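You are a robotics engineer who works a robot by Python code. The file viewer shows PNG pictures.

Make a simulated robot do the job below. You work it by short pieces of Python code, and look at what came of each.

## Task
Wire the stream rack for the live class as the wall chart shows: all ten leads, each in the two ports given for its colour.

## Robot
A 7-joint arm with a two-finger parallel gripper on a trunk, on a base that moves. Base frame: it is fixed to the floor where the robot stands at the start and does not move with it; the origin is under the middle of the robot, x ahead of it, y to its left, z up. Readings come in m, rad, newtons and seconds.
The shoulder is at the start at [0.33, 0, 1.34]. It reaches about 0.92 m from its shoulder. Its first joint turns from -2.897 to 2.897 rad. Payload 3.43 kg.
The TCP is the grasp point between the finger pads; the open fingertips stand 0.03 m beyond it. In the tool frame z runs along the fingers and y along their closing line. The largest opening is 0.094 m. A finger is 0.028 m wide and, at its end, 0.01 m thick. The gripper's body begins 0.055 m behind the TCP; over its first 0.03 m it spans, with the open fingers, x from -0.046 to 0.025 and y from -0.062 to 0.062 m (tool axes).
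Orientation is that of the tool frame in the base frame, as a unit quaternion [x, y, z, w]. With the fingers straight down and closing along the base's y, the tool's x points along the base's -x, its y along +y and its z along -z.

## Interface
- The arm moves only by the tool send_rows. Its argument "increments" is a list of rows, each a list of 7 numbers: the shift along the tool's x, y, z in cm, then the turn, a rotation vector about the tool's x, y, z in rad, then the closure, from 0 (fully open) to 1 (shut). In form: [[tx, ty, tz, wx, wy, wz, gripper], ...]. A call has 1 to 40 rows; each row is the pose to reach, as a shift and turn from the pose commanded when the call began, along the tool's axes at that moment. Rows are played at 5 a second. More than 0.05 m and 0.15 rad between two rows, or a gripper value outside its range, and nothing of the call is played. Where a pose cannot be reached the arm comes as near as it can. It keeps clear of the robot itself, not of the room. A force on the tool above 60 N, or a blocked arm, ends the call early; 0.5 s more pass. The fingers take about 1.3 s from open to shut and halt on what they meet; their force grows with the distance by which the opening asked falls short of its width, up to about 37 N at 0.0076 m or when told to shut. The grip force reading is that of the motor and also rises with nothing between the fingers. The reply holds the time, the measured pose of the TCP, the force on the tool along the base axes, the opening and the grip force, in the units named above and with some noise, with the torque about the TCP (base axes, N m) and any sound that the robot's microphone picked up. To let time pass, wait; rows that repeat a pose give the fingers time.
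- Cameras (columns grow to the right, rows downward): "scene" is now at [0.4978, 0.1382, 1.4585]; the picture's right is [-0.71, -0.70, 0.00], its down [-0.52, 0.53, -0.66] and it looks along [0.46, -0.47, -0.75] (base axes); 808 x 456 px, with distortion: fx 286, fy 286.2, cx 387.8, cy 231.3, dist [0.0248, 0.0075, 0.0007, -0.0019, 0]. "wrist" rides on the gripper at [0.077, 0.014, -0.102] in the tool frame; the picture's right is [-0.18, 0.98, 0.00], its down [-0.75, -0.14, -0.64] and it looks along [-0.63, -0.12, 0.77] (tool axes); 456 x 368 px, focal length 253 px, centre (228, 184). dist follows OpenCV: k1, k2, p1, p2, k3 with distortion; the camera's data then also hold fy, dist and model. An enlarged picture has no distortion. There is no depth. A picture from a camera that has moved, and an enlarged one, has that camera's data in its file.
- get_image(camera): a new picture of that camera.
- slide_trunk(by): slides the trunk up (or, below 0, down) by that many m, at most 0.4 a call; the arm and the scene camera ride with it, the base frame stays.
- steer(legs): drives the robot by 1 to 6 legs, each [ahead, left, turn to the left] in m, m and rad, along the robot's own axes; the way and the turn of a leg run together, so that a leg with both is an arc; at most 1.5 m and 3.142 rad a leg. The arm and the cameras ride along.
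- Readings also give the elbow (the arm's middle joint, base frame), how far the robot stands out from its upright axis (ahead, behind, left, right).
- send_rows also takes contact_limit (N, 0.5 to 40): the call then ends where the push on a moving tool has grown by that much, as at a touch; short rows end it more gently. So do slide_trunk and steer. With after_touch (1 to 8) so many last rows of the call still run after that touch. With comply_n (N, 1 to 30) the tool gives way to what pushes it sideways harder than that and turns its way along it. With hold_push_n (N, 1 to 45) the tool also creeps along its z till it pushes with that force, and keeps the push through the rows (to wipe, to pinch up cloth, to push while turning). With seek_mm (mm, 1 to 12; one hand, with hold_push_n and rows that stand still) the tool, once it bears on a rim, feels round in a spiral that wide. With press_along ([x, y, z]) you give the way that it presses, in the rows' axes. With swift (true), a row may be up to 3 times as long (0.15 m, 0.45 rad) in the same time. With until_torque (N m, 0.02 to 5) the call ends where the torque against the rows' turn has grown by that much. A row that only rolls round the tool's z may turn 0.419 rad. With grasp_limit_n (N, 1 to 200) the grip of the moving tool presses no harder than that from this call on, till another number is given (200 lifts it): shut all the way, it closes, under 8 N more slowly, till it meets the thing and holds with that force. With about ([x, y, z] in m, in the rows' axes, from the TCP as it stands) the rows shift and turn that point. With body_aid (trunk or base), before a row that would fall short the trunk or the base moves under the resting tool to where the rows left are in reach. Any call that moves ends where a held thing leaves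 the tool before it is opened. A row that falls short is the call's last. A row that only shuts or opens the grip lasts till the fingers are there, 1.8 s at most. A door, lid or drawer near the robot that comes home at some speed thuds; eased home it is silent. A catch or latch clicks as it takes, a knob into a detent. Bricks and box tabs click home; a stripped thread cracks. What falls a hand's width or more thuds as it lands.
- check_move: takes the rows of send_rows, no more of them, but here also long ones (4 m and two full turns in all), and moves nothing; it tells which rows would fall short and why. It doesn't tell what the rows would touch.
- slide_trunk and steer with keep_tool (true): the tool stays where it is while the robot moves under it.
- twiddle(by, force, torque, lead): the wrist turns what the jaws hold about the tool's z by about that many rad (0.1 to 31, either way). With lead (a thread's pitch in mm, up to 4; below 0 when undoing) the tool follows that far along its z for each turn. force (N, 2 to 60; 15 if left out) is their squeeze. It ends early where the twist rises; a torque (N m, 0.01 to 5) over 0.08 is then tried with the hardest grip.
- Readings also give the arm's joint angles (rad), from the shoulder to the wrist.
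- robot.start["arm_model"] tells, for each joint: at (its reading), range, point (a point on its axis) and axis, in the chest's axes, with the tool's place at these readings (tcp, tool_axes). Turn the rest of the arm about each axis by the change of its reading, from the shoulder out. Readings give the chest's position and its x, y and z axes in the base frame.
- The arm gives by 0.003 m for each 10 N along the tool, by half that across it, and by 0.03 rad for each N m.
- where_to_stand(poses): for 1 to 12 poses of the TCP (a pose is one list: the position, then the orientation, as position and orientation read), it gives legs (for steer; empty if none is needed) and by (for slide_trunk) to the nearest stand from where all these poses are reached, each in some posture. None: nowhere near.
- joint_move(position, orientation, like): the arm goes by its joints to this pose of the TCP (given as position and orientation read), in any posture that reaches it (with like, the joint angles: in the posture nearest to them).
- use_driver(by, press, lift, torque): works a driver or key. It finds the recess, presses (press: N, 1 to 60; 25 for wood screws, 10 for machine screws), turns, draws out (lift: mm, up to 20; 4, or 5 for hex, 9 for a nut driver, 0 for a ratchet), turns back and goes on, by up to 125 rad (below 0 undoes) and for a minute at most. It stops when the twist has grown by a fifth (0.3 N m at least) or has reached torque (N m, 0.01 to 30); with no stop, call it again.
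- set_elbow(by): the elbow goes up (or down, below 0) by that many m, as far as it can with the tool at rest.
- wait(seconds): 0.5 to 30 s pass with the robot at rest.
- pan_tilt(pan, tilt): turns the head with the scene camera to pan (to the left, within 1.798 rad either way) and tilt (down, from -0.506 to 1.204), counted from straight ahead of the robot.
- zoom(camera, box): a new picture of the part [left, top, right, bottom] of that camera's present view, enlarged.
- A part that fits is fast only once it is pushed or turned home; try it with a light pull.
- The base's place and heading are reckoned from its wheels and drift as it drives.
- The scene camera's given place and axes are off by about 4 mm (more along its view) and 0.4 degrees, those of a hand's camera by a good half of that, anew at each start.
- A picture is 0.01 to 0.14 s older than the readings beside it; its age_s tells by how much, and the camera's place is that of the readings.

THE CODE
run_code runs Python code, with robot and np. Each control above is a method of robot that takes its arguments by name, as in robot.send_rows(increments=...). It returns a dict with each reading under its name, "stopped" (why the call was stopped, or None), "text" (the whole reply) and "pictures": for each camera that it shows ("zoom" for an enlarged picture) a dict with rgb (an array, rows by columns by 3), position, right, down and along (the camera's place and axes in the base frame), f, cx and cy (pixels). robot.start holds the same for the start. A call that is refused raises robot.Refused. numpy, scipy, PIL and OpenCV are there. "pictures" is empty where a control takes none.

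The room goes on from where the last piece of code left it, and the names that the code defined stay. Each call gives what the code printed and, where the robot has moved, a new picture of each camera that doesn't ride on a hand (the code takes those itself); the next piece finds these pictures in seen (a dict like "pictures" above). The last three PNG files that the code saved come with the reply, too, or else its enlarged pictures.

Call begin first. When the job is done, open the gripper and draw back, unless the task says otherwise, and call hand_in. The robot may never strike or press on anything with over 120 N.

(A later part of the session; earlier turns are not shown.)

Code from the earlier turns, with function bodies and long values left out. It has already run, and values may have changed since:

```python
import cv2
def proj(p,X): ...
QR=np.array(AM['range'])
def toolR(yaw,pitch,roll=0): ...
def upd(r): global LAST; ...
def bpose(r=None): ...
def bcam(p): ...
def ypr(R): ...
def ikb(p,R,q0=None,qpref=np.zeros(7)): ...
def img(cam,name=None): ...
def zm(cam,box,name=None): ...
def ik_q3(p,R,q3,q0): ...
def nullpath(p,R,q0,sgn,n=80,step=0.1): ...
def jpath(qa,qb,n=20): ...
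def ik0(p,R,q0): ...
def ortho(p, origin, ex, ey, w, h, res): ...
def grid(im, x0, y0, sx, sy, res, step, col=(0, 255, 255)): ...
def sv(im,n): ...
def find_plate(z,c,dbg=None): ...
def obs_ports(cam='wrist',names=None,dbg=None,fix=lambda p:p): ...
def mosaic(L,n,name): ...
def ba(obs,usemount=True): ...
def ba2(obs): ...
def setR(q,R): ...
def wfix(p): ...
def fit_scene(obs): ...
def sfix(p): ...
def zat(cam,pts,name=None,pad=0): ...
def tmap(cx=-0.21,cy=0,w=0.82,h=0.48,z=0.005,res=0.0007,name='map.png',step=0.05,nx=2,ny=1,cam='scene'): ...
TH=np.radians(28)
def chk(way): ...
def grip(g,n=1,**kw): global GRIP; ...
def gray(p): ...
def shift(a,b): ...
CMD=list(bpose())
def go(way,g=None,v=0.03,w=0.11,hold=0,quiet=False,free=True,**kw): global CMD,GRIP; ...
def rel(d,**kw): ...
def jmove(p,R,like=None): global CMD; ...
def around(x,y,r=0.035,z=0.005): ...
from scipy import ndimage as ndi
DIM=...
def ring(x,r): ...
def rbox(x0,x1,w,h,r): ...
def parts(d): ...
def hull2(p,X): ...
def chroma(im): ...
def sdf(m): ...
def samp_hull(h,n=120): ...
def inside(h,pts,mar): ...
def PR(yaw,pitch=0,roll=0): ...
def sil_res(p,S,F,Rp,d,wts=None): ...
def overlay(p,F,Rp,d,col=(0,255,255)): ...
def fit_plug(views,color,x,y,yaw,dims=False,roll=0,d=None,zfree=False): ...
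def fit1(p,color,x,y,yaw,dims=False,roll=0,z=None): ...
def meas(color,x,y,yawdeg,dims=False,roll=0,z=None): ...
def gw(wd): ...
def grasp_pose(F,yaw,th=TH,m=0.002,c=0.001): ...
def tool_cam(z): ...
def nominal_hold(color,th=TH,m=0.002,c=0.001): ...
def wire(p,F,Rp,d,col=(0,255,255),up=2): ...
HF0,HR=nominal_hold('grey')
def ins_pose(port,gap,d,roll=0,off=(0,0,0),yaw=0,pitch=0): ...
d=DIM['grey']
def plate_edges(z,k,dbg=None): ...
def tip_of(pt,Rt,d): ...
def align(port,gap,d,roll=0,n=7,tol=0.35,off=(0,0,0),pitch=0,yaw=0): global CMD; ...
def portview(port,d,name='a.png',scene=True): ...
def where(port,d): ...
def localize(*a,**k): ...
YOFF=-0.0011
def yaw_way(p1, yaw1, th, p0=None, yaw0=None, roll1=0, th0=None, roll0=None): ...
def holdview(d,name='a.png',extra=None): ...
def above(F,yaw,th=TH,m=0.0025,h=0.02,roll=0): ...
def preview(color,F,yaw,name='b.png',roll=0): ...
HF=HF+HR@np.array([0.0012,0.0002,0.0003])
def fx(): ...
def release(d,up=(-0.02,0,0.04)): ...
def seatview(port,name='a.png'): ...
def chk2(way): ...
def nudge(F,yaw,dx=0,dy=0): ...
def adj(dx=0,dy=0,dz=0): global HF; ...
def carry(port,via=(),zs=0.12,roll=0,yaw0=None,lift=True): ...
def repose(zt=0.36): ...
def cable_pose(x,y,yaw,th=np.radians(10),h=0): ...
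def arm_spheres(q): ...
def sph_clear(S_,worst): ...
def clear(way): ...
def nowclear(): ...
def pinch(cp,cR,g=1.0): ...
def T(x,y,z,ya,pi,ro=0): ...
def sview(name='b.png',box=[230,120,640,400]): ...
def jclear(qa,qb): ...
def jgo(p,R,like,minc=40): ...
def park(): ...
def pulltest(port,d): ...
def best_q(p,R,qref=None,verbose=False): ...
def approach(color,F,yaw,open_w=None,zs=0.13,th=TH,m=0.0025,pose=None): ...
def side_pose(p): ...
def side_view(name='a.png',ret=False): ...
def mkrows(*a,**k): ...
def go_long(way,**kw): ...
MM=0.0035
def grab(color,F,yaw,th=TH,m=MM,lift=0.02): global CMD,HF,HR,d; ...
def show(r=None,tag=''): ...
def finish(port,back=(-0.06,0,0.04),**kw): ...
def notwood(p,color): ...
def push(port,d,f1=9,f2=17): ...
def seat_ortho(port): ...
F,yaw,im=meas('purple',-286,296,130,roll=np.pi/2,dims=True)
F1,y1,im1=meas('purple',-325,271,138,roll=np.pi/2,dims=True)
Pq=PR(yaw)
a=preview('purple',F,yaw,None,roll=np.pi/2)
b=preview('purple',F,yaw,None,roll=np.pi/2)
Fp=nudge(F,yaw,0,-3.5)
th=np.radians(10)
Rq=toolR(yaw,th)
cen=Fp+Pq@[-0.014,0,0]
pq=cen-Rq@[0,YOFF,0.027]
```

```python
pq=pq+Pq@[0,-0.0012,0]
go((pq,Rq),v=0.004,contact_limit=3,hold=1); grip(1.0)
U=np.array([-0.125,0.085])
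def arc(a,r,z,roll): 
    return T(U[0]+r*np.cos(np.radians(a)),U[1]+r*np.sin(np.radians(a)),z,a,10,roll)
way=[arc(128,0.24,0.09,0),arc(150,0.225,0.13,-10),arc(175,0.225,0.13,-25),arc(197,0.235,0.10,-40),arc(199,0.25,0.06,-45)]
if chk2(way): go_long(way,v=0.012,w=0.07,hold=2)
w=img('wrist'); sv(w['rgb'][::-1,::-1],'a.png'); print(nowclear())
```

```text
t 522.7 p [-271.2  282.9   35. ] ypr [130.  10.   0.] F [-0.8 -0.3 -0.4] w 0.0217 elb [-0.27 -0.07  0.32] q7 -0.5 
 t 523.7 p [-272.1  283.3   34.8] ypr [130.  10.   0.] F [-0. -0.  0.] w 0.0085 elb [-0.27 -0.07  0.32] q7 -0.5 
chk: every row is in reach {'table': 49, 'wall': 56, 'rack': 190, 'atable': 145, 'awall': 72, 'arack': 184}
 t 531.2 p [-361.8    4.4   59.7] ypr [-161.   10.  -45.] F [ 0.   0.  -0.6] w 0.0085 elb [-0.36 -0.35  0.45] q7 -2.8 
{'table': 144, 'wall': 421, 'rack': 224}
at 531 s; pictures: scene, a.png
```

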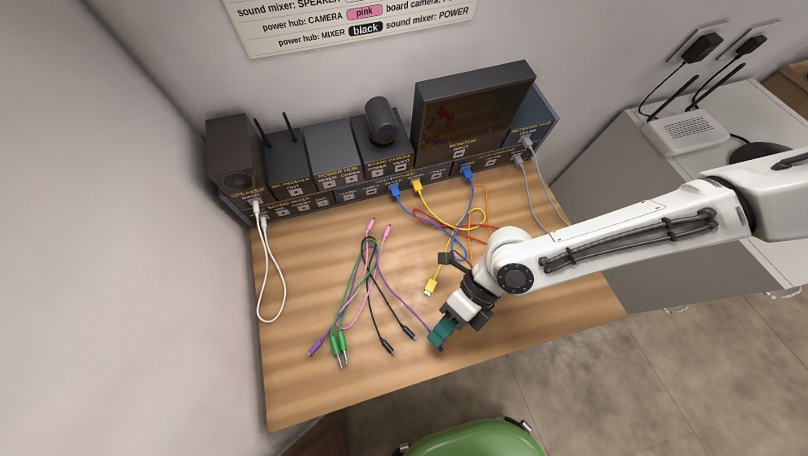

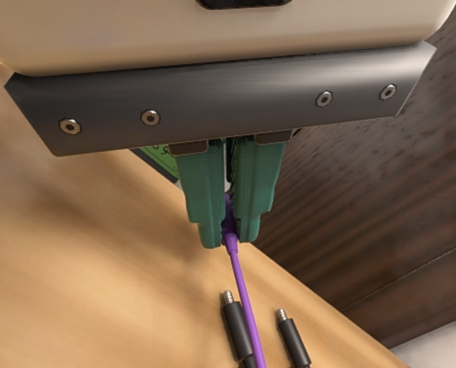

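```python
M=tmap(cx=-0.21,cy=0.14,w=0.30,h=0.34,res=0.00035,nx=2,ny=2,name='a.png')
```

```text
at 532 s; pictures: a.png
```

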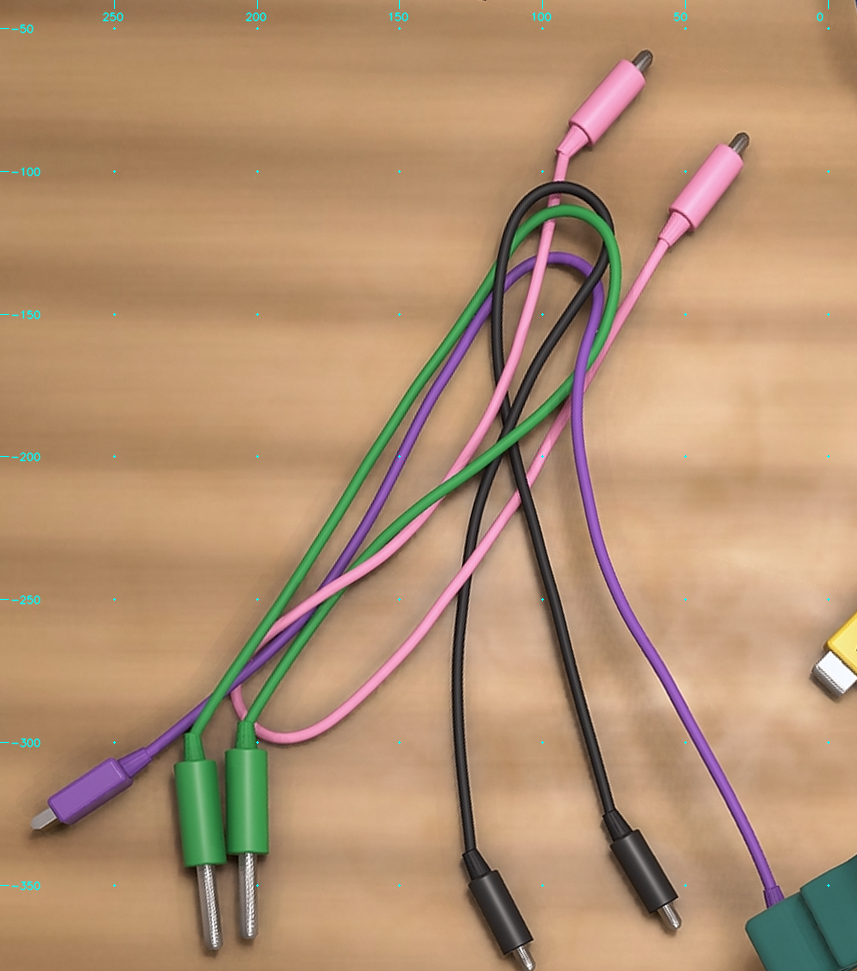

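```python
r=rel([0,0,-0.035],v=0.002,contact_limit=2.5); print(clear([tuple(CMD)]),nowclear())
rel([0,0,0.0045],v=0.003,quiet=True)
grip(gw(0.020))
go((CMD[0]+CMD[1]@[0,0,-0.035]+[0,0,0.004],CMD[1]),v=0.005,hold=2)
w=img('wrist'); sv(w['rgb'][::-1,::-1],'a.png')
```

```text
t 535.5 p [-362.3    4.    33.2] ypr [-161.   10.  -45.] F [-0.  -0.6  0.2] w 0.0085 elb [-0.41 -0.35  0.39] q7 -2.8 STOP
{'table': 22, 'wall': 365, 'rack': 215, 'atable': 118, 'awall': 422, 'arack': 225} {'table': 117, 'wall': 421, 'rack': 225}
 t 537.0 p [-362.7    5.1   36.8] ypr [-161.   10.  -45.] F [ 0.1  0.2 -0.1] w 0.0199 elb [-0.42 -0.35  0.4 ] q7 -2.8 
 t 539.1 p [-348.4  -17.    66.3] ypr [-161.   10.  -45.] F [ 0.1 -0.4  0. ] w 0.0199 elb [-0.43 -0.37  0.41] q7 -2.9
at 539 s; pictures: scene, a.png
```

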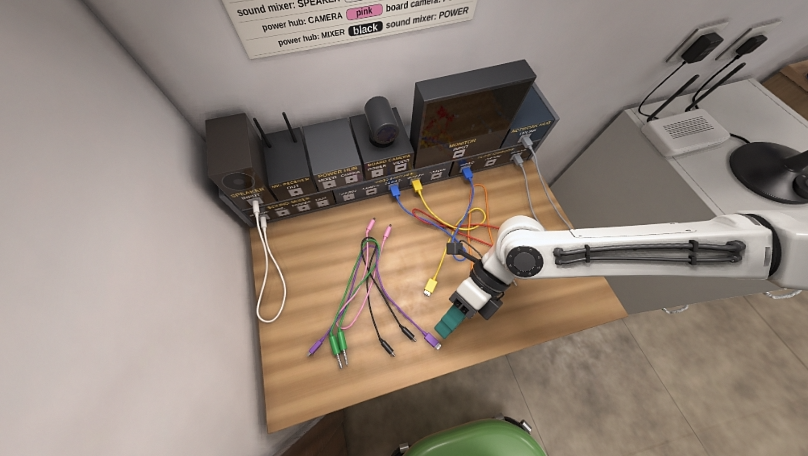

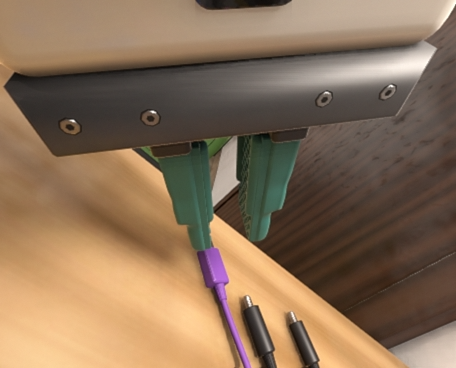

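```python
go((CMD[0]+[0.02,-0.02,0.07],toolR(np.radians(-170),np.radians(15),np.radians(-15))),quiet=True)
park(); tmap(res=0.0009)
F,yaw,im=meas('orange',-302,-203,-178); sv(im,'b.png')
```

```text
jgo [ 1.87  1.37 -1.93  2.16  0.97 -1.2   0.89] 0.0 {'table': 97, 'wall': 363, 'rack': 155, 'ymin': -492}
 t 544.7 p [-251.8 -420.5  219.5] ypr [-29.  17.   0.] F [ 0.3 -0.1 -0.2] w 0.0199 elb [-0.64 -0.4   0.46] q7 0.9 
orange [-302.3 -202.4    6. ] -174.4 err 0.11
at 545 s; pictures: scene, map.png, b.png
```

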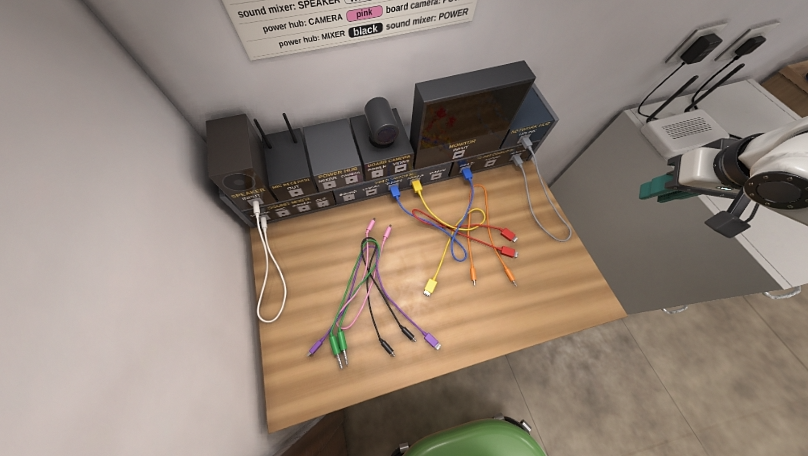

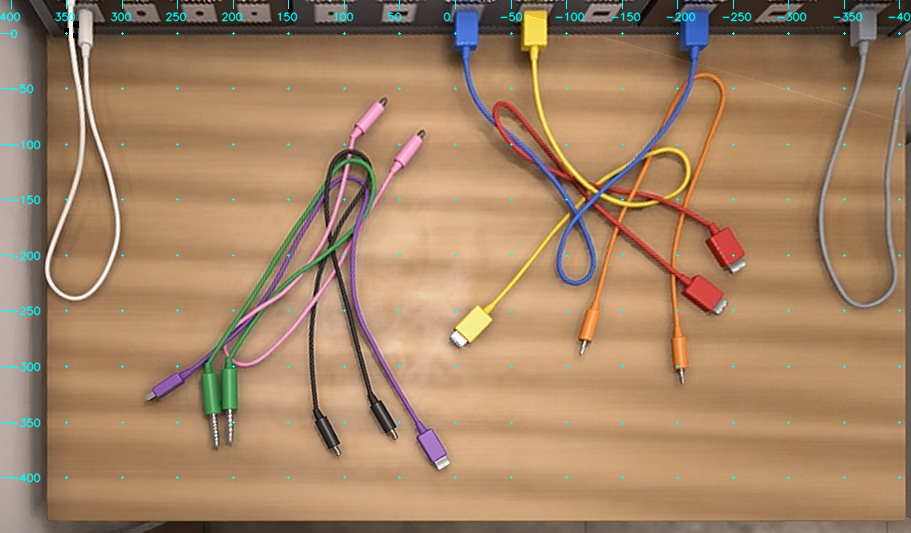

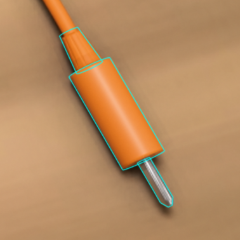

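```python
if approach('orange',F,yaw,open_w=0.022,m=MM) and grab('orange',F,yaw):
    way=[T(-0.40,-0.225,0.06,-170,28),T(-0.50,-0.28,0.08,-160,28),T(-0.58,-0.36,0.11,-155,28)]
    print(chk2(way))
```

```text
jgo [ 1.3   1.24 -2.05  2.09  1.38 -1.7  -2.36] 0.0 {'table': 92, 'wall': 485, 'rack': 119, 'ymin': -485}
 t 549.2 p [-274.1 -201.4  130.8] ypr [-174.   28.   -0.] F [-0.1  0.1 -0.6] w 0.0199 elb [-0.44 -0.38  0.42] q7 -2.4 
chk: every row is in reach {'table': 84, 'wall': 510, 'rack': 119, 'atable': 176, 'awall': 481, 'arack': 119}
 t 550.9 p [-272.2 -200.    53. ] ypr [-174.   28.   -0.] F [ 0.2 -0.2 -0. ] w 0.0219 elb [-0.44 -0.36  0.39] q7 -2.4 
 t 554.3 p [-271.5 -200.    33.2] ypr [-175.   28.   -0.] F [0.1 0.6 1.8] w 0.0219 elb [-0.43 -0.35  0.37] q7 -2.5 STOP
touch at 0.1 mm
 t 555.2 p [-271.1 -200.    33.2] ypr [-175.   28.   -0.] F [-0.2 -0.4  1.5] w 0.0107 elb [-0.43 -0.35  0.37] q7 -2.5 
px/mm 10.5
chk: would fall short: row 8, 9 (row 8: joint 3, 7 at its end (1 is at the shoulder); short by 0.021 m and 0.017 rad; another posture of the arm reaches the last pose; with body_aid the robot looks for a place from which the rows are in reach) {'table': 85, 'wall': 512, 'rack': 136, 'atable': 177, 'awall': 484, 'arack': 136}
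False
at 556 s; pictures: scene, a.png
```

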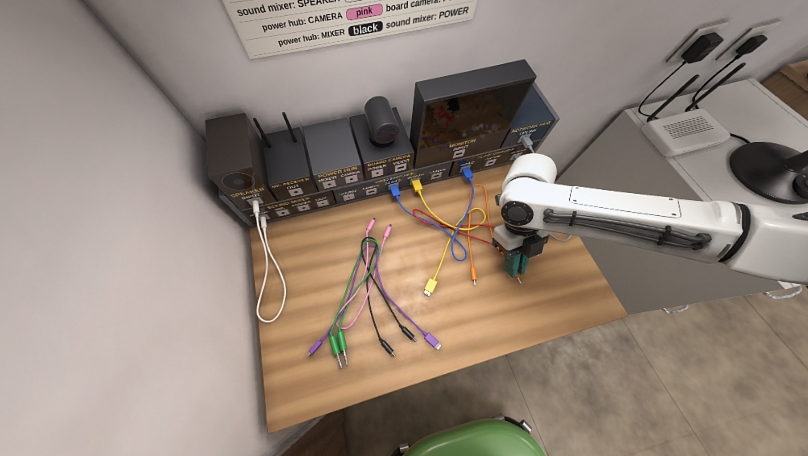

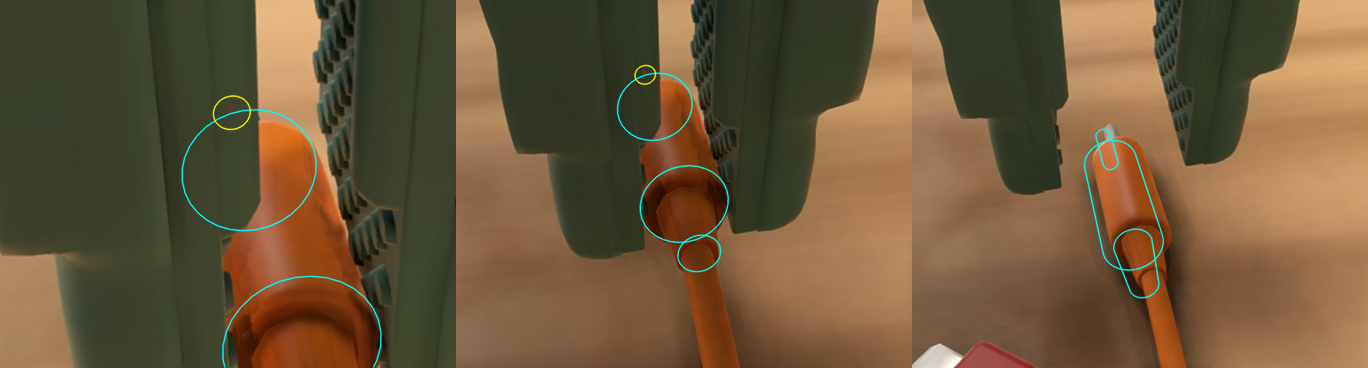

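```python
adj(-2.3,0,0)
way=[T(-0.40,-0.225,0.06,175,28),T(-0.50,-0.28,0.08,160,28)]
if chk2(way): go_long(way,v=0.012,hold=2,contact_limit=4)
z=zat('scene',around(-0.2,-0.19,0.14),'a.png')
```

```text
chk: every row is in reach {'table': 85, 'wall': 514, 'rack': 136, 'atable': 177, 'awall': 487, 'arack': 136}
 t 566.8 p [-501.4 -281.5   80.9] ypr [160.  28.  -0.] F [ 0.9  0.5 -0.3] w 0.0107 elb [-0.68 -0.39  0.46] q7 -2.3
at 567 s; pictures: scene, a.png
```

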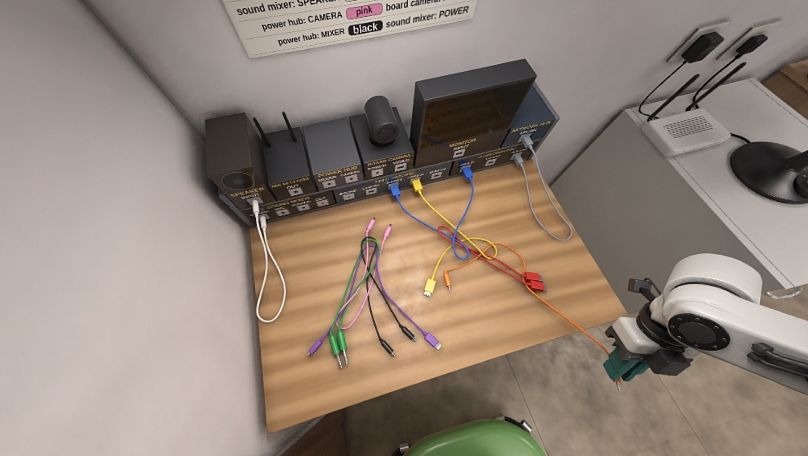

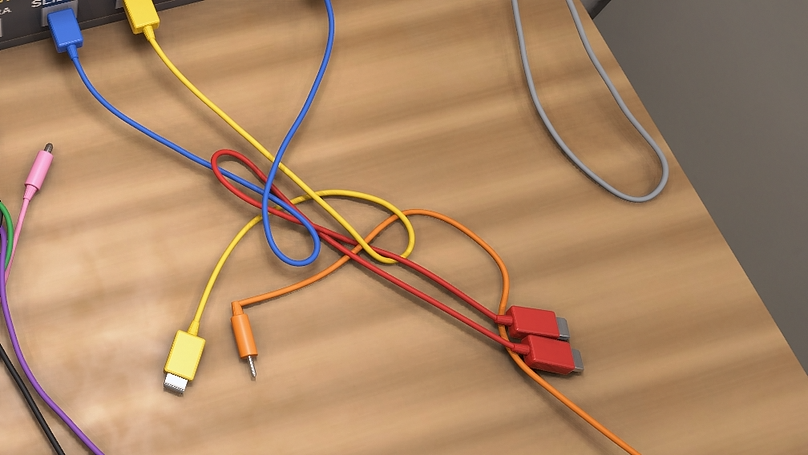

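```python
M=tmap(cx=-0.24,cy=-0.13,w=0.32,h=0.24,res=0.0003,nx=3,ny=2,name='a.png')
```

```text
at 567 s; pictures: a.png
```

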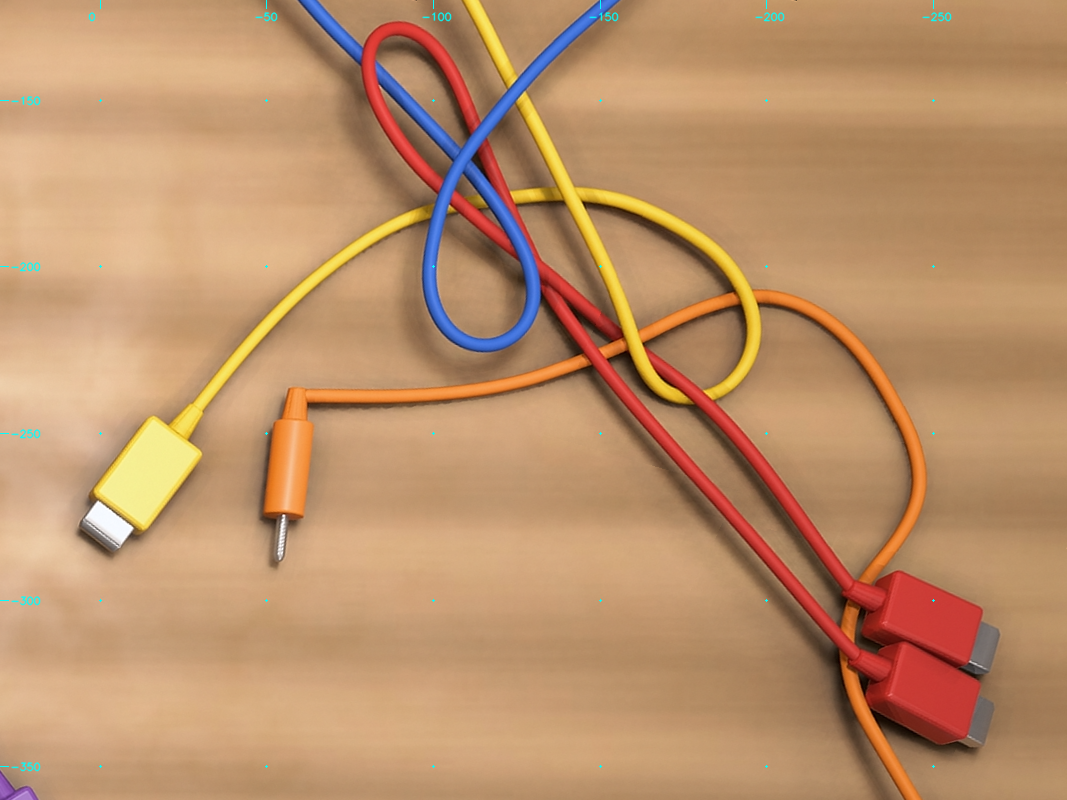

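```python
def putdown(x,y,yawdeg,via=()):
    yaw=np.radians(yawdeg); Rt=PR(yaw)@HR.T; p=np.array([x,y,d['H']/2+0.0005])-Rt@HF
    way=list(via)+[(p+[0,0,0.03],Rt),(p+[0,0,0.006],Rt)]
    if not chk2(way): return False
    go_long(way,v=0.012,w=0.08,quiet=True)
    go((p-[0,0,0.003],Rt),v=0.001,contact_limit=2.2)
    grip(gw(d['W']+0.010)); rel([0,0,0.06],v=0.012,quiet=True); return True
if putdown(-0.405,-0.335,182):
    rel([0.04,0,0.04],quiet=True); park(); tmap(res=0.0009)
    tmap(cx=-0.32,cy=-0.26,w=0.2,h=0.2,res=0.0003,nx=1,ny=1,name='a.png')
```

```text
chk: every row is in reach {'table': 70, 'wall': 611, 'rack': 224, 'atable': 162, 'awall': 595, 'arack': 223}
 t 572.1 p [-377.5 -335.7   32.6] ypr [-178.   28.    0.] F [-0.1  0.4  1.7] w 0.0107 elb [-0.54 -0.4   0.43] q7 -2.7 STOP
 t 573.0 p [-377.4 -336.1   32.6] ypr [-178.   28.    0.] F [-0.3 -0.3  1.5] w 0.0227 elb [-0.55 -0.4   0.43] q7 -2.7 
jgo [ 1.87  1.37 -1.93  2.16  0.97 -1.2   0.89] 0.0 {'table': 95, 'wall': 611, 'rack': 185, 'ymin': -494}
 t 580.0 p [-249.4 -420.8  219.8] ypr [-29.  17.  -0.] F [-0.   0.2  0.1] w 0.0226 elb [-0.65 -0.4   0.46] q7 0.9
at 580 s; pictures: scene, map.png, a.png
```

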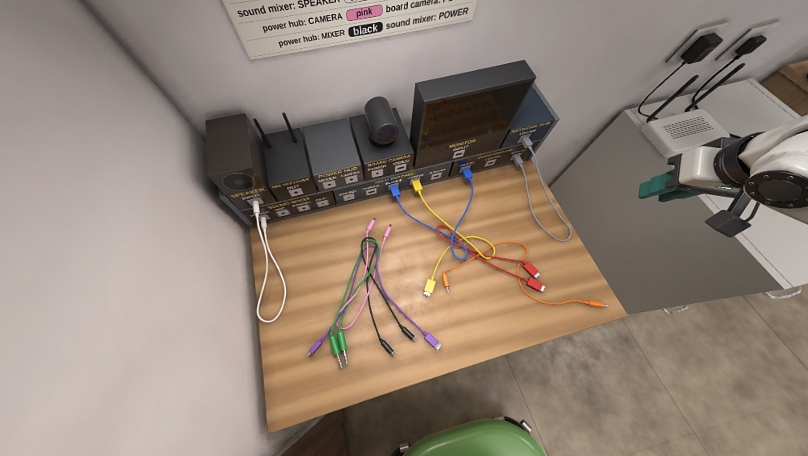

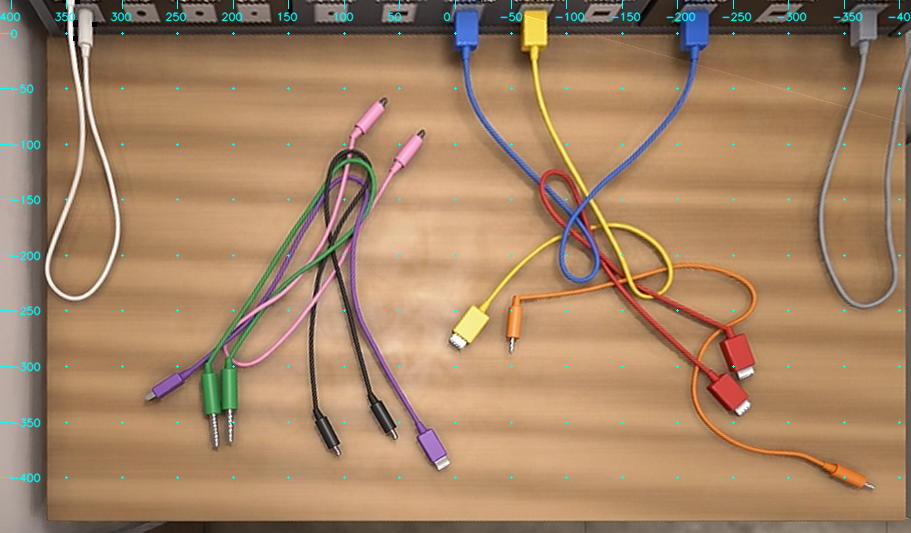

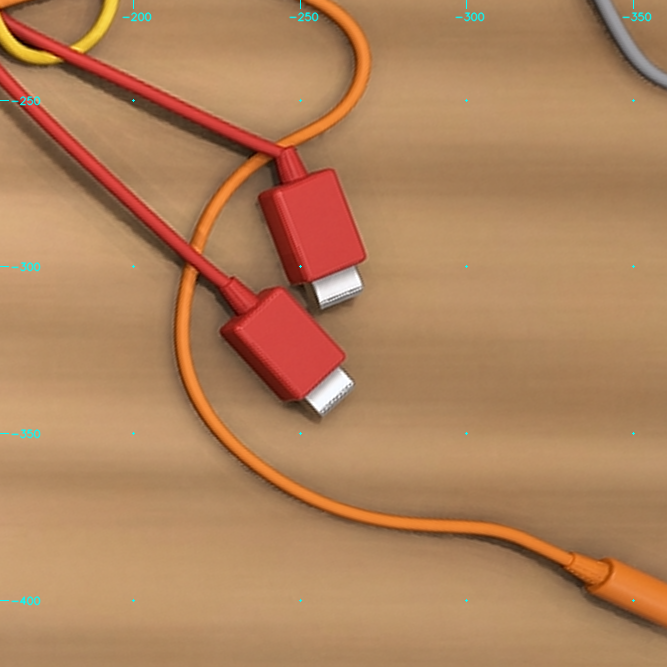

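```python
def cable_at(color,x,y,r=0.014):
    z=zat('scene',around(x,y,0.03,0.003)); res=0.0002
    o=ortho(z,[x,y,0.003],[1,0,0],[0,1,0],2*r,2*r,res); m=notwood({'rgb':o},color)
    lab,n=ndi.label(m); c=(m.shape[0]-1)/2; vv,uu=np.nonzero(m); i=np.argmin((uu-c)**2+(vv-c)**2); vv,uu=np.nonzero(lab==lab[vv[i],uu[i]])
    P=np.c_[uu-c,vv-c]*res; mu=P.mean(0); ev=np.linalg.svd(P-mu,full_matrices=False)[2][0]; p=mu-ev*(mu@ev)
    return x+p[0],y+p[1],np.arctan2(ev[1],ev[0])
def pinch_at(color,x,y,yawdeg,open_w=0.014,th=np.radians(10)):
    x,y,a=cable_at(color,x,y); y0=np.radians(yawdeg); a=y0+(a-y0+np.pi/2)%np.pi-np.pi/2; print('cable',round(x*1000,1),round(y*1000,1),round(np.degrees(a)))
    cp,cR=cable_pose(x,y,a,th)
    if not approach(color,None,a,open_w=open_w,pose=(cp+[0,0,0.02],cR)): return False
    z=zat('wrist',around(x,y,0.04)); im=z['rgb'].copy(); u,v=proj(z,[x,y,0.002]); cv2.circle(im,(int(u),int(v)),3,(255,0,255),-1); sv(im[::-1,::-1],'b.png')
    return pinch(cp,cR)
if pinch_at('red',-0.267,-0.19,-133):
    y_=np.degrees(ypr(CMD[1])[0])%360
    way=[(CMD[0]+[0,0,0.035],CMD[1]),T(-0.275,-0.155,0.075,200,10),T(-0.28,-0.135,0.055,180,10),T(-0.275,-0.135,0.038,180,10)]
    if chk2(way): go_long(way,v=0.008,w=0.07,hold=2)
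    w=img('wrist'); sv(w['rgb'][::-1,::-1],'a.png')
```

```text
cable -268.8 -188.4 -133
jgo [ 1.36  1.36 -2.26  2.32  0.97 -1.43 -2.86] 0.0 {'table': 90, 'wall': 471, 'rack': 136, 'ymin': -489}
 t 585.2 p [-269.9 -190.   129.2] ypr [-133.   10.    0.] F [ 0.2 -0.3  0.3] w 0.0226 elb [-0.46 -0.39  0.47] q7 -2.8 
chk: every row is in reach {'table': 93, 'wall': 484, 'rack': 164, 'atable': 196, 'awall': 470, 'arack': 187}
 t 586.9 p [-269.1 -189.9   51. ] ypr [-133.   10.    0.] F [ 0.2 -0.2 -0.1] w 0.0134 elb [-0.45 -0.38  0.42] q7 -2.9 
 t 590.6 p [-268.3 -192.6   31.4] ypr [-133.   10.    0.] F [-0.2 -0.7  1.3] w 0.0134 elb [-0.45 -0.37  0.41] q7 -2.9 STOP
touch at -0.6 mm
 t 591.3 p [-270.  -191.2   32.1] ypr [-133.   10.    0.] F [-0.1  0.5  0.8] w 0.0027 elb [-0.46 -0.38  0.41] q7 -2.9 
chk: every row is in reach {'table': 77, 'wall': 447, 'rack': 146, 'atable': 180, 'awall': 433, 'arack': 181}
 t 595.8 p [-276.3 -132.4   38.7] ypr [-180.   10.   -0.] F [-0.2 -0.  -0.5] w 0.0027 elb [-0.49 -0.35  0.35] q7 -2.2
at 596 s; pictures: scene, b.png, a.png
```

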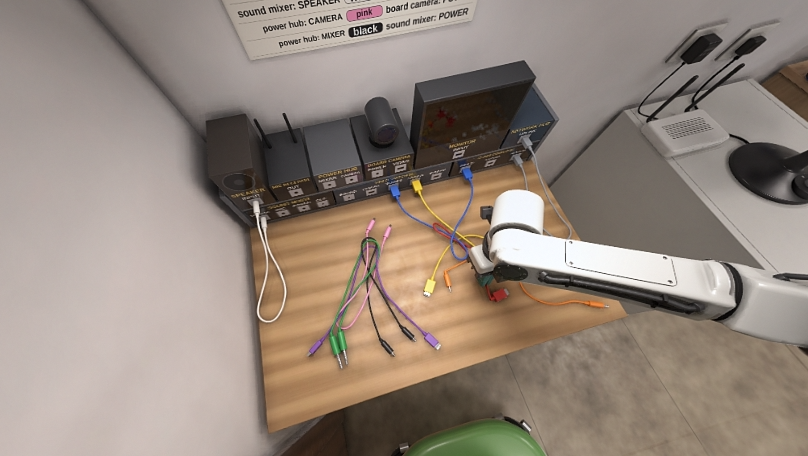

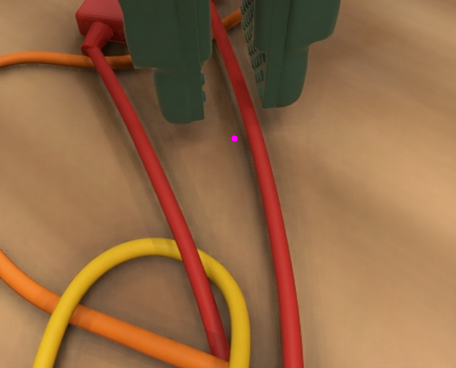

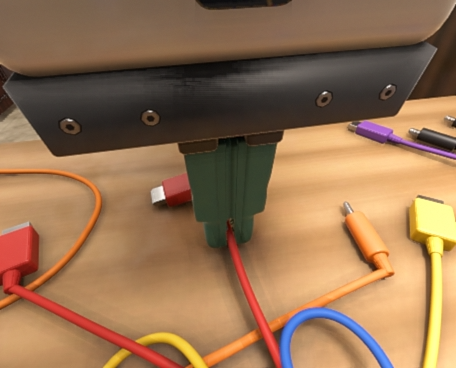

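```python
rel([0,0,-0.004],quiet=True,contact_limit=3); grip(gw(0.016)); rel([0,0,0.09],v=0.015,quiet=True)
park(); tmap(cx=-0.25,cy=-0.14,w=0.4,h=0.28,res=0.0004,nx=2,ny=1,name='a.png')
```

```text
t 597.1 p [-277.8 -135.1   34.7] ypr [-180.   10.   -0.] F [ 0.2 -0.3 -0.2] w 0.0167 elb [-0.49 -0.35  0.35] q7 -2.2 
jgo [ 1.87  1.37 -1.93  2.16  0.97 -1.2   0.89] 0.0 {'table': 84, 'wall': 437, 'rack': 148, 'ymin': -484}
 t 603.0 p [-251.4 -419.8  219.8] ypr [-28.  17.   0.] F [ 0.7  0.3 -0.2] w 0.0167 elb [-0.64 -0.4   0.46] q7 0.9
at 603 s; pictures: scene, a.png
```

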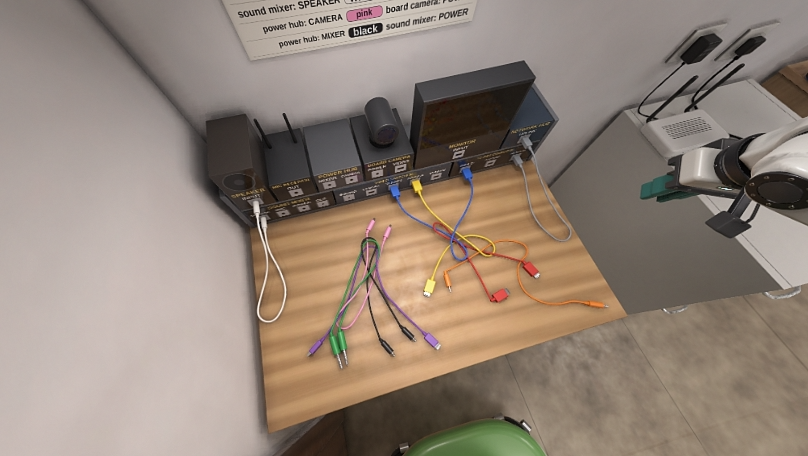

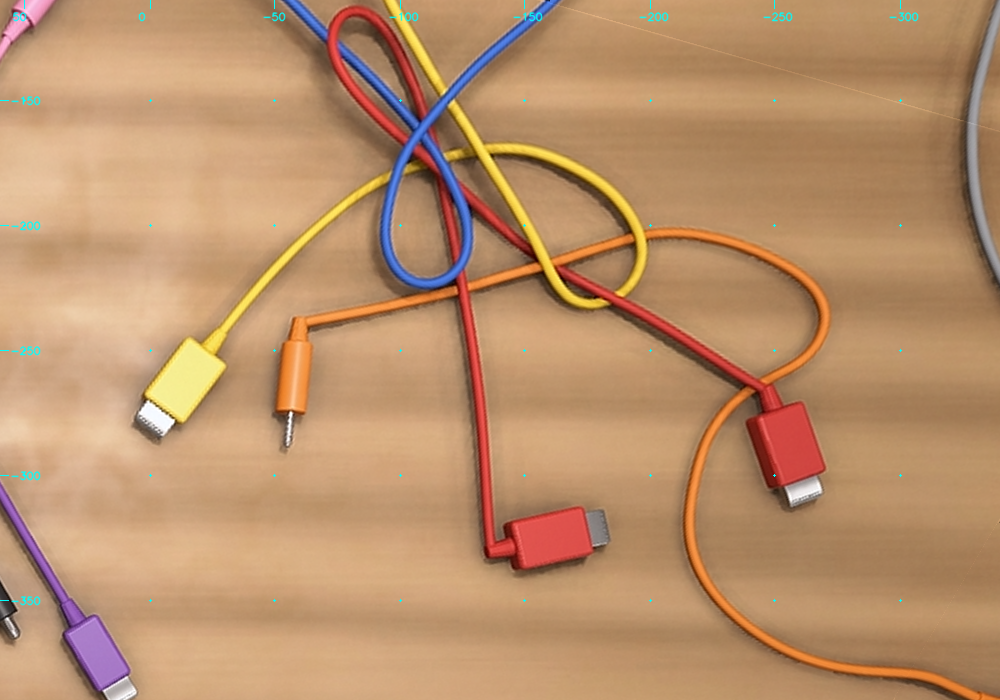

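```python
F,yaw,im=meas('red',-323,-174,-78); sv(im,'b.png')
if approach('red',F,yaw,open_w=0.030,m=MM): grab('red',F,yaw)
```

```text
red [-322.4 -173.     5.4] -77.5 err 0.21 
no posture
at 603 s; pictures: b.png
```

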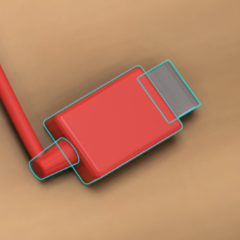

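```python
SEEDS=[[1.3,1.1,-2.1,2.0,0.5,-1.2],[1.9,0.6,-2.4,2.1,0,-1.5],[0,0.1,0,2.1,0,-1.6],[0.8,-0.3,-0.6,2.1,-0.4,-1.5]]
def best_q(p,R,qref=None,verbose=False):
    qref=np.array(LAST['joint angles'] if qref is None else qref); best=None; p=np.array(p,float)
    for si,sd in enumerate(SEEDS):
      if si>0 and best is not None and best[0]<2.5: break
      for q7 in (-2.2,0,2.2):
        q,e,P=ikb(p,R,sd+[q7],None)
        if e>0.03: continue
        for sg in (1,-1):
            for q_,P in nullpath(p,R,q,sg,n=22,step=0.12):
                mar=np.minimum(q_-QR[:,0],QR[:,1]-q_)
                if mar.min()<0.04 or P[3][1]>0.1: continue
                w_=dict(table=1,wall=1,rack=1); sph_clear(arm_spheres(q_),w_)
                c=np.sum(np.maximum(0.5-mar,0)**2)*4+((P[3][2]-0.38)/0.15)**2+0.03*np.sum((q_-qref)**2)+max(0,P[3][1]+0.1)*10+100*max(0,0.06-min(w_.values()))+max(0,0.4-abs(q_[5]))*2+(1 if q_[1]<0.3 else 0)
                if best is None or c<best[0]: best=(c,q_,P[3])
    if verbose: print(best)
    return None if best is None else best[1]
q=best_q(*above(F,yaw,m=MM),verbose=True)
if approach('red',F,yaw,open_w=0.030,m=MM): grab('red',F,yaw)
```

```text
(np.float64(2.788430610892508), array([-1.5553, -0.8686,  0.4867,  2.2281,  0.0731, -1.8217,  2.4791]), array([-0.5515, -0.3126,  0.2958]))
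jgo [-1.67 -1.    0.58  2.47  0.24 -1.98  2.6 ] 0.0006 {'table': 23, 'wall': 113, 'rack': 8, 'ymin': -480}
not moved
at 603 s; pictures: none, as the robot has not moved
```

```python
gp,gR=above(F,yaw,m=MM)
for sd in ([2.2,0.5,-2.5,2.1,-0.2,-1.6,1.8],[1.5,-0.3,-1.5,2.1,-0.5,-1.6,1.4]):
    q,e,P=ikb(gp,gR,sd,None); print(np.round(q,2),round(e,4),np.round(P[3],2))
    q2,e,P=ikb(np.r_[gp[:2],0.11],gR,q,None); print('  top',np.round(q2,2),round(e,4),np.round(P[3],2),jclear(LAST['joint angles'],q2))
way=yaw_way(np.r_[gp[:2],0.11],yaw,TH)+[(gp,gR)]; chk2(way)
```

```text
[ 1.66  0.83 -2.54  2.23  0.03 -1.83  2.41] 0.0652 [-0.57 -0.31  0.29]
  top [ 1.59  0.9  -2.54  2.4   0.12 -1.97  2.46] 0.0275 [-0.55 -0.32  0.31] {'table': 78, 'wall': 366, 'rack': 212, 'ymin': -480}
[ 1.   -0.6  -0.72  2.06 -0.79 -1.3   1.  ] 0.0 [-0.63  0.12  0.24]
  top [ 1.01 -0.59 -0.8   2.22 -0.81 -1.47  0.92] 0.0 [-0.63  0.12  0.24] {'table': 72, 'wall': 183, 'rack': 34, 'ymin': -480}
chk: every row is in reach {'table': 84, 'wall': 376, 'rack': 225, 'atable': 182, 'awall': 366, 'arack': 264}
at 603 s; pictures: scene
```

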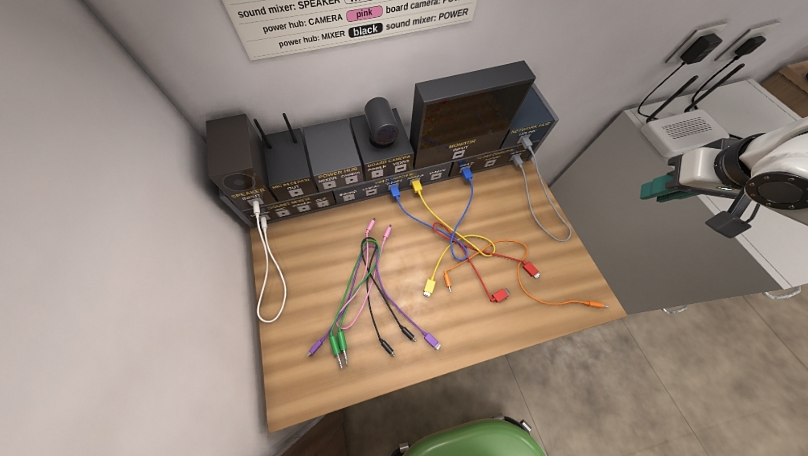

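```python
def staged(way,g=None,**kw):
    for wp in way:
        r=go(wp,g=g,quiet=True,**kw); c=nowclear()
        if r['stopped'] or min(c.values())<30: show(); print(c); return False
    show(); print(nowclear()); return True
if staged(yaw_way([-0.32,-0.25,0.11],yaw,TH)+[(np.array([gp[0],-0.2,0.09]),gR),(np.r_[gp[:2],0.08],gR),(gp,gR)],g=gw(0.030),v=0.015,hold=1): grab('red',F,yaw)
```

```text
t 609.5 p [-322.6 -206.1   92.9] ypr [-78.  28.  -0.] F [-0.1  0.5  0.7] w 0.0294 elb [-0.62 -0.31  0.3 ] q7 2.2 
   >> out of reach, approached as far as the arm can: row 1 (row 1: joint 3 at its end (1 is at the shoulder); short by 0.008 m and 0.0 rad)
{'table': 201, 'wall': 409, 'rack': 285}
Traceback (most recent call last):
  File "code106", line 7, in <module>
    if staged(yaw_way([-0.32,-0.25,0.11],yaw,TH)+[(np.array([gp[0],-0.2,0.09]),gR),(np.r_[gp[:2],0.08],gR),(gp,gR)],g=gw(0.030),v=0.015,hold=1): grab('red',F,yaw)
                                                                                                                                                 ~~~~^^^^^^^^^^^^^
  File "code77", line 11, in grab
    r=go([(gp-[0,0,0.004],gR)],v=0.0008,contact_limit=2.2,quiet=True)
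  File "code33", line 7, in go
    assert len(rows)<=40,len(rows)
           ^^^^^^^^^^^^^
AssertionError: 109
at 610 s; pictures: scene, 1285_zoom.png
```

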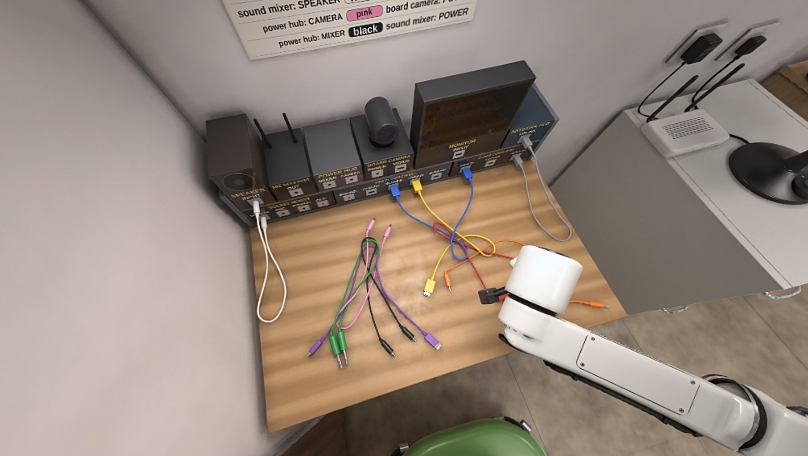

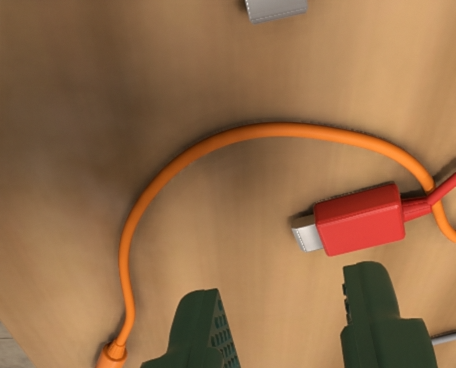

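```python
_upd=upd
def upd(r):
    if not r['stopped'] and 'out of reach' in r['text']: r['stopped']='short'
    return _upd(r)
CMD=list(bpose())
top=np.r_[gp[:2],0.11]
for sd in ([1.0,-0.6,-0.8,2.2,-0.8,-1.47,0.92],[1.6,-0.3,-1.6,2.2,-0.5,-1.8,1.4],[2.0,-0.2,-2.0,2.2,-0.4,-1.8,1.4]):
    q,e,P=ikb(top,gR,sd,None); print(np.round(q,2),round(e,4),np.round(P[3],2),jclear(LAST['joint angles'],q))
```

```text
[ 1.01 -0.59 -0.8   2.22 -0.81 -1.47  0.92] 0.0 [-0.63  0.12  0.24] {'table': 55, 'wall': 183, 'rack': 90, 'ymin': -385}
[ 0.98 -0.58 -0.79  2.22 -0.8  -1.48  0.93] 0.0 [-0.63  0.12  0.24] {'table': 55, 'wall': 187, 'rack': 90, 'ymin': -385}
[ 1.65  0.86 -2.54  2.39  0.08 -1.97  2.38] 0.0292 [-0.56 -0.31  0.3 ] {'table': 55, 'wall': 364, 'rack': 248, 'ymin': -391}
at 610 s; pictures: none, as the robot has not moved
```

```python
if jgo(top,gR,[1.0,-0.6,-0.8,2.2,-0.8,-1.47,0.92]) and staged([(gp,gR)],g=gw(0.030),v=0.015,hold=3): grab('red',F,yaw)
```

```text
jgo [ 1.01 -0.59 -0.8   2.22 -0.81 -1.47  0.92] 0.0 {'table': 55, 'wall': 183, 'rack': 90, 'ymin': -385}
 t 619.3 p [-328.9 -144.4  108.8] ypr [-77.  28.   0.] F [ 0.8  0.4 -0.1] w 0.0294 elb [-0.63  0.12  0.24] q7 0.9 
 t 620.8 p [-327.8 -142.4   53. ] ypr [-77.  28.   0.] F [-0.2 -0.   0.1] w 0.0294 elb [-0.63  0.12  0.24] q7 1.0 
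{'table': 157, 'wall': 187, 'rack': 277}
 t 622.2 p [-328.7 -142.8   44.4] ypr [-77.  28.  -0.] F [-1.2  0.7  1.1] w 0.0295 elb [-0.64  0.12  0.24] q7 1.0 STOP
stopped early
at 622 s; pictures: scene, a.png
```

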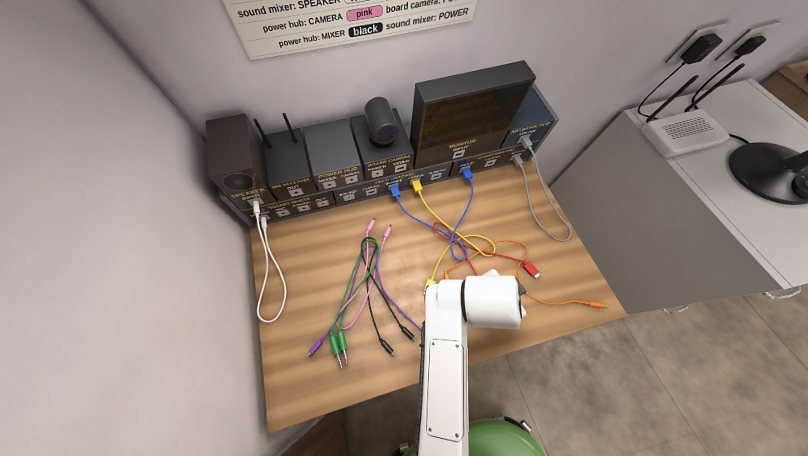

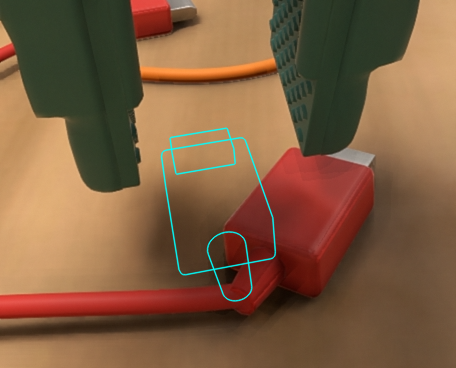

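```python
rel([0,0,0.03],v=0.01,quiet=True); grip(gw(0.06))
def wortho(x,y,r=0.05,name='a.png',z0=0.008):
    z=zat('wrist',around(x,y,r,z0)); o=ortho(z,[x,y,z0],[0,-1,0],[-1,0,0],2*r,2*r,r/200); im=grid(o,y,x,-1,-1,r/200,0.02)
    if name: sv(im,name)
    return z,im
z1,a=wortho(-0.335,-0.16,name=None)
upd(robot.wait(seconds=15))
z2,b=wortho(-0.335,-0.16,name=None); sv(np.hstack([a,b]),'a.png')
```

```text
t 624.3 p [-327.7 -141.7   73.8] ypr [-77.  28.   0.] F [ 0. -0. -0.] w 0.0602 elb [-0.63  0.12  0.24] q7 1.0
at 639 s; pictures: scene, a.png
```

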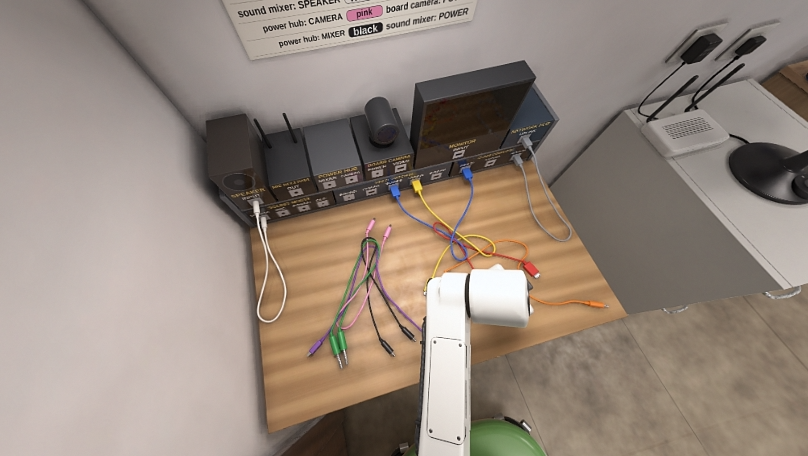

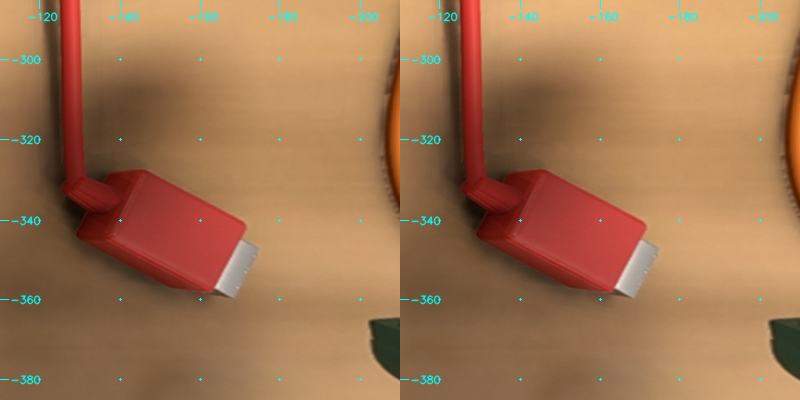

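```python
def wmeas(color,x,y,yawdeg,roll=0):
    yaw=np.radians(yawdeg); x/=1000;y/=1000
    p=zat('wrist',around(x-0.012*np.cos(yaw),y-0.012*np.sin(yaw),0.033))
    F,yaw,dd,im,e=fit1(p,color,x,y,yaw,False,roll)
    print(color,np.round(F*1000,1),round(np.degrees(yaw),1),'err',round(e,2)); return F,yaw,im
F,yaw,im=wmeas('red',-348,-165,-117); sv(im,'b.png')
gp,gR=above(F,yaw,m=MM)
way=[(gp+[0,0,0.02],gR),(gp,gR)]
if chk2(way) and staged(way,g=gw(0.030),v=0.015,hold=2): grab('red',F,yaw)
```

```text
red [-349.5 -164.5    5.4] -118.4 err 0.12
chk: every row is in reach {'table': 84, 'wall': 373, 'rack': 232, 'atable': 152, 'awall': 178, 'arack': 211}
 t 642.2 p [-334.  -139.    53.2] ypr [-119.   28.    0.] F [0.  0.3 0.1] w 0.0296 elb [-0.56  0.13  0.23] q7 1.6 
{'table': 152, 'wall': 179, 'rack': 214}
 t 645.9 p [-332.8 -139.7   33. ] ypr [-119.   28.    0.] F [-0.1 -0.3  0.7] w 0.0297 elb [-0.57  0.12  0.23] q7 1.6 STOP
touch at -0.1 mm
 t 646.6 p [-333.  -139.3   33.1] ypr [-118.   28.    0.] F [-0.3  0.5  1.2] w 0.0187 elb [-0.57  0.12  0.23] q7 1.6 
px/mm 10.7
at 648 s; pictures: scene, b.png, a.png
```

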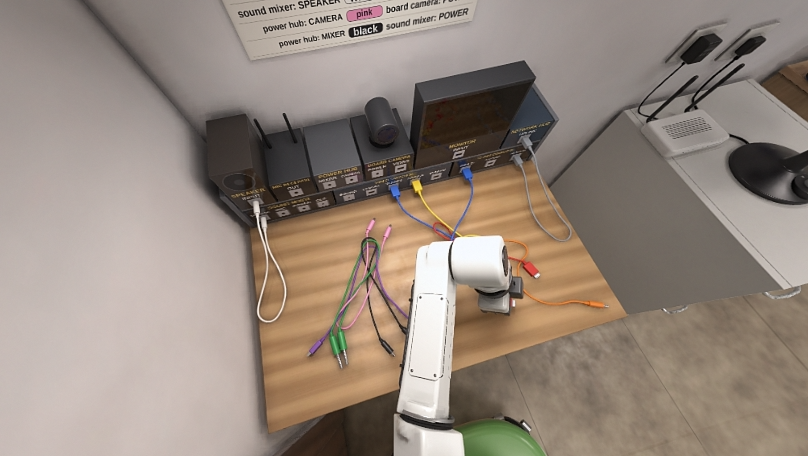

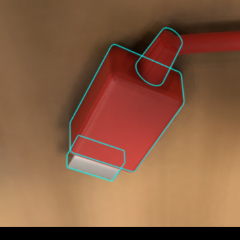

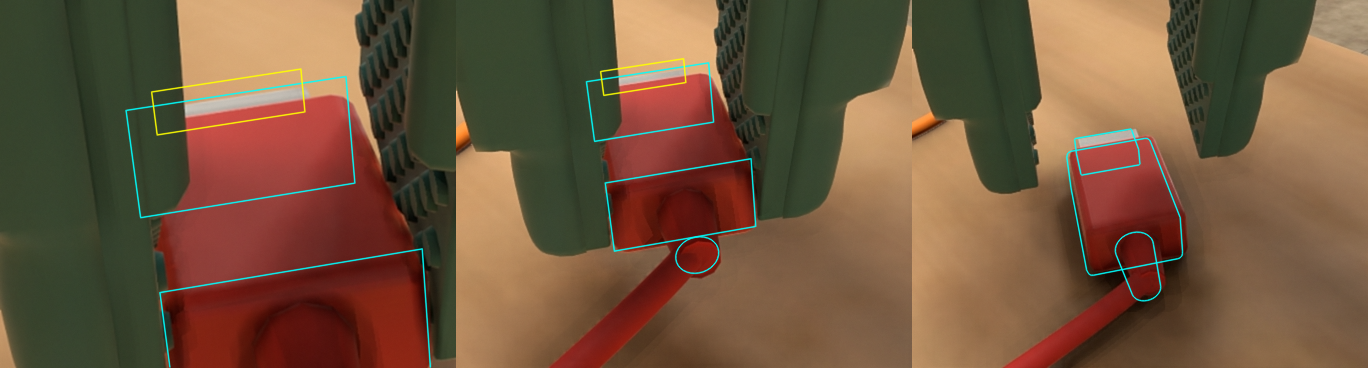

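```python
adj(-1.7,0,0)
ip,iR=ins_pose('swCAM',0.012,d)
way=[T(-0.30,-0.13,0.12,-110,28),T(-0.25,-0.08,0.14,-70,28),T(-0.20,-0.02,0.14,-30,28),T(-0.14,0.03,0.12,0,28),(ip+[-0.03,0,0.02],iR),(ip,iR)]
if chk2(way) and staged(way,v=0.012,w=0.08,contact_limit=4):
    z=zat('scene',around(-0.15,-0.05,0.15),'b.png')
    align('swCAM',0.0035,d,n=8,tol=0.4); portview('swCAM',d,scene=False)
```

```text
chk: every row is in reach {'table': 93, 'wall': 257, 'rack': 49, 'atable': 111, 'awall': 183, 'arack': 88}
 t 666.9 p [-50.1  56.   61.9] ypr [ 0. 28.  0.] F [ 0.3  0.  -0.6] w 0.0187 elb [-0.45 -0.09  0.21] q7 0.7 
{'table': 127, 'wall': 230, 'rack': 89}
  err [-10.12  -0.23  -0.29] [ 0.02  0.05 -0.24] (60, 59)
  err [0.46 0.77 0.51] [ 0.    0.02 -0.3 ] (51, 59)
  err [-0.23  0.19 -0.28] [-0.02  0.03  0.21] (52, 59)
tip [-3.73  0.19 -0.28] (52, 60)
at 669 s; pictures: scene, b.png, a.png
```

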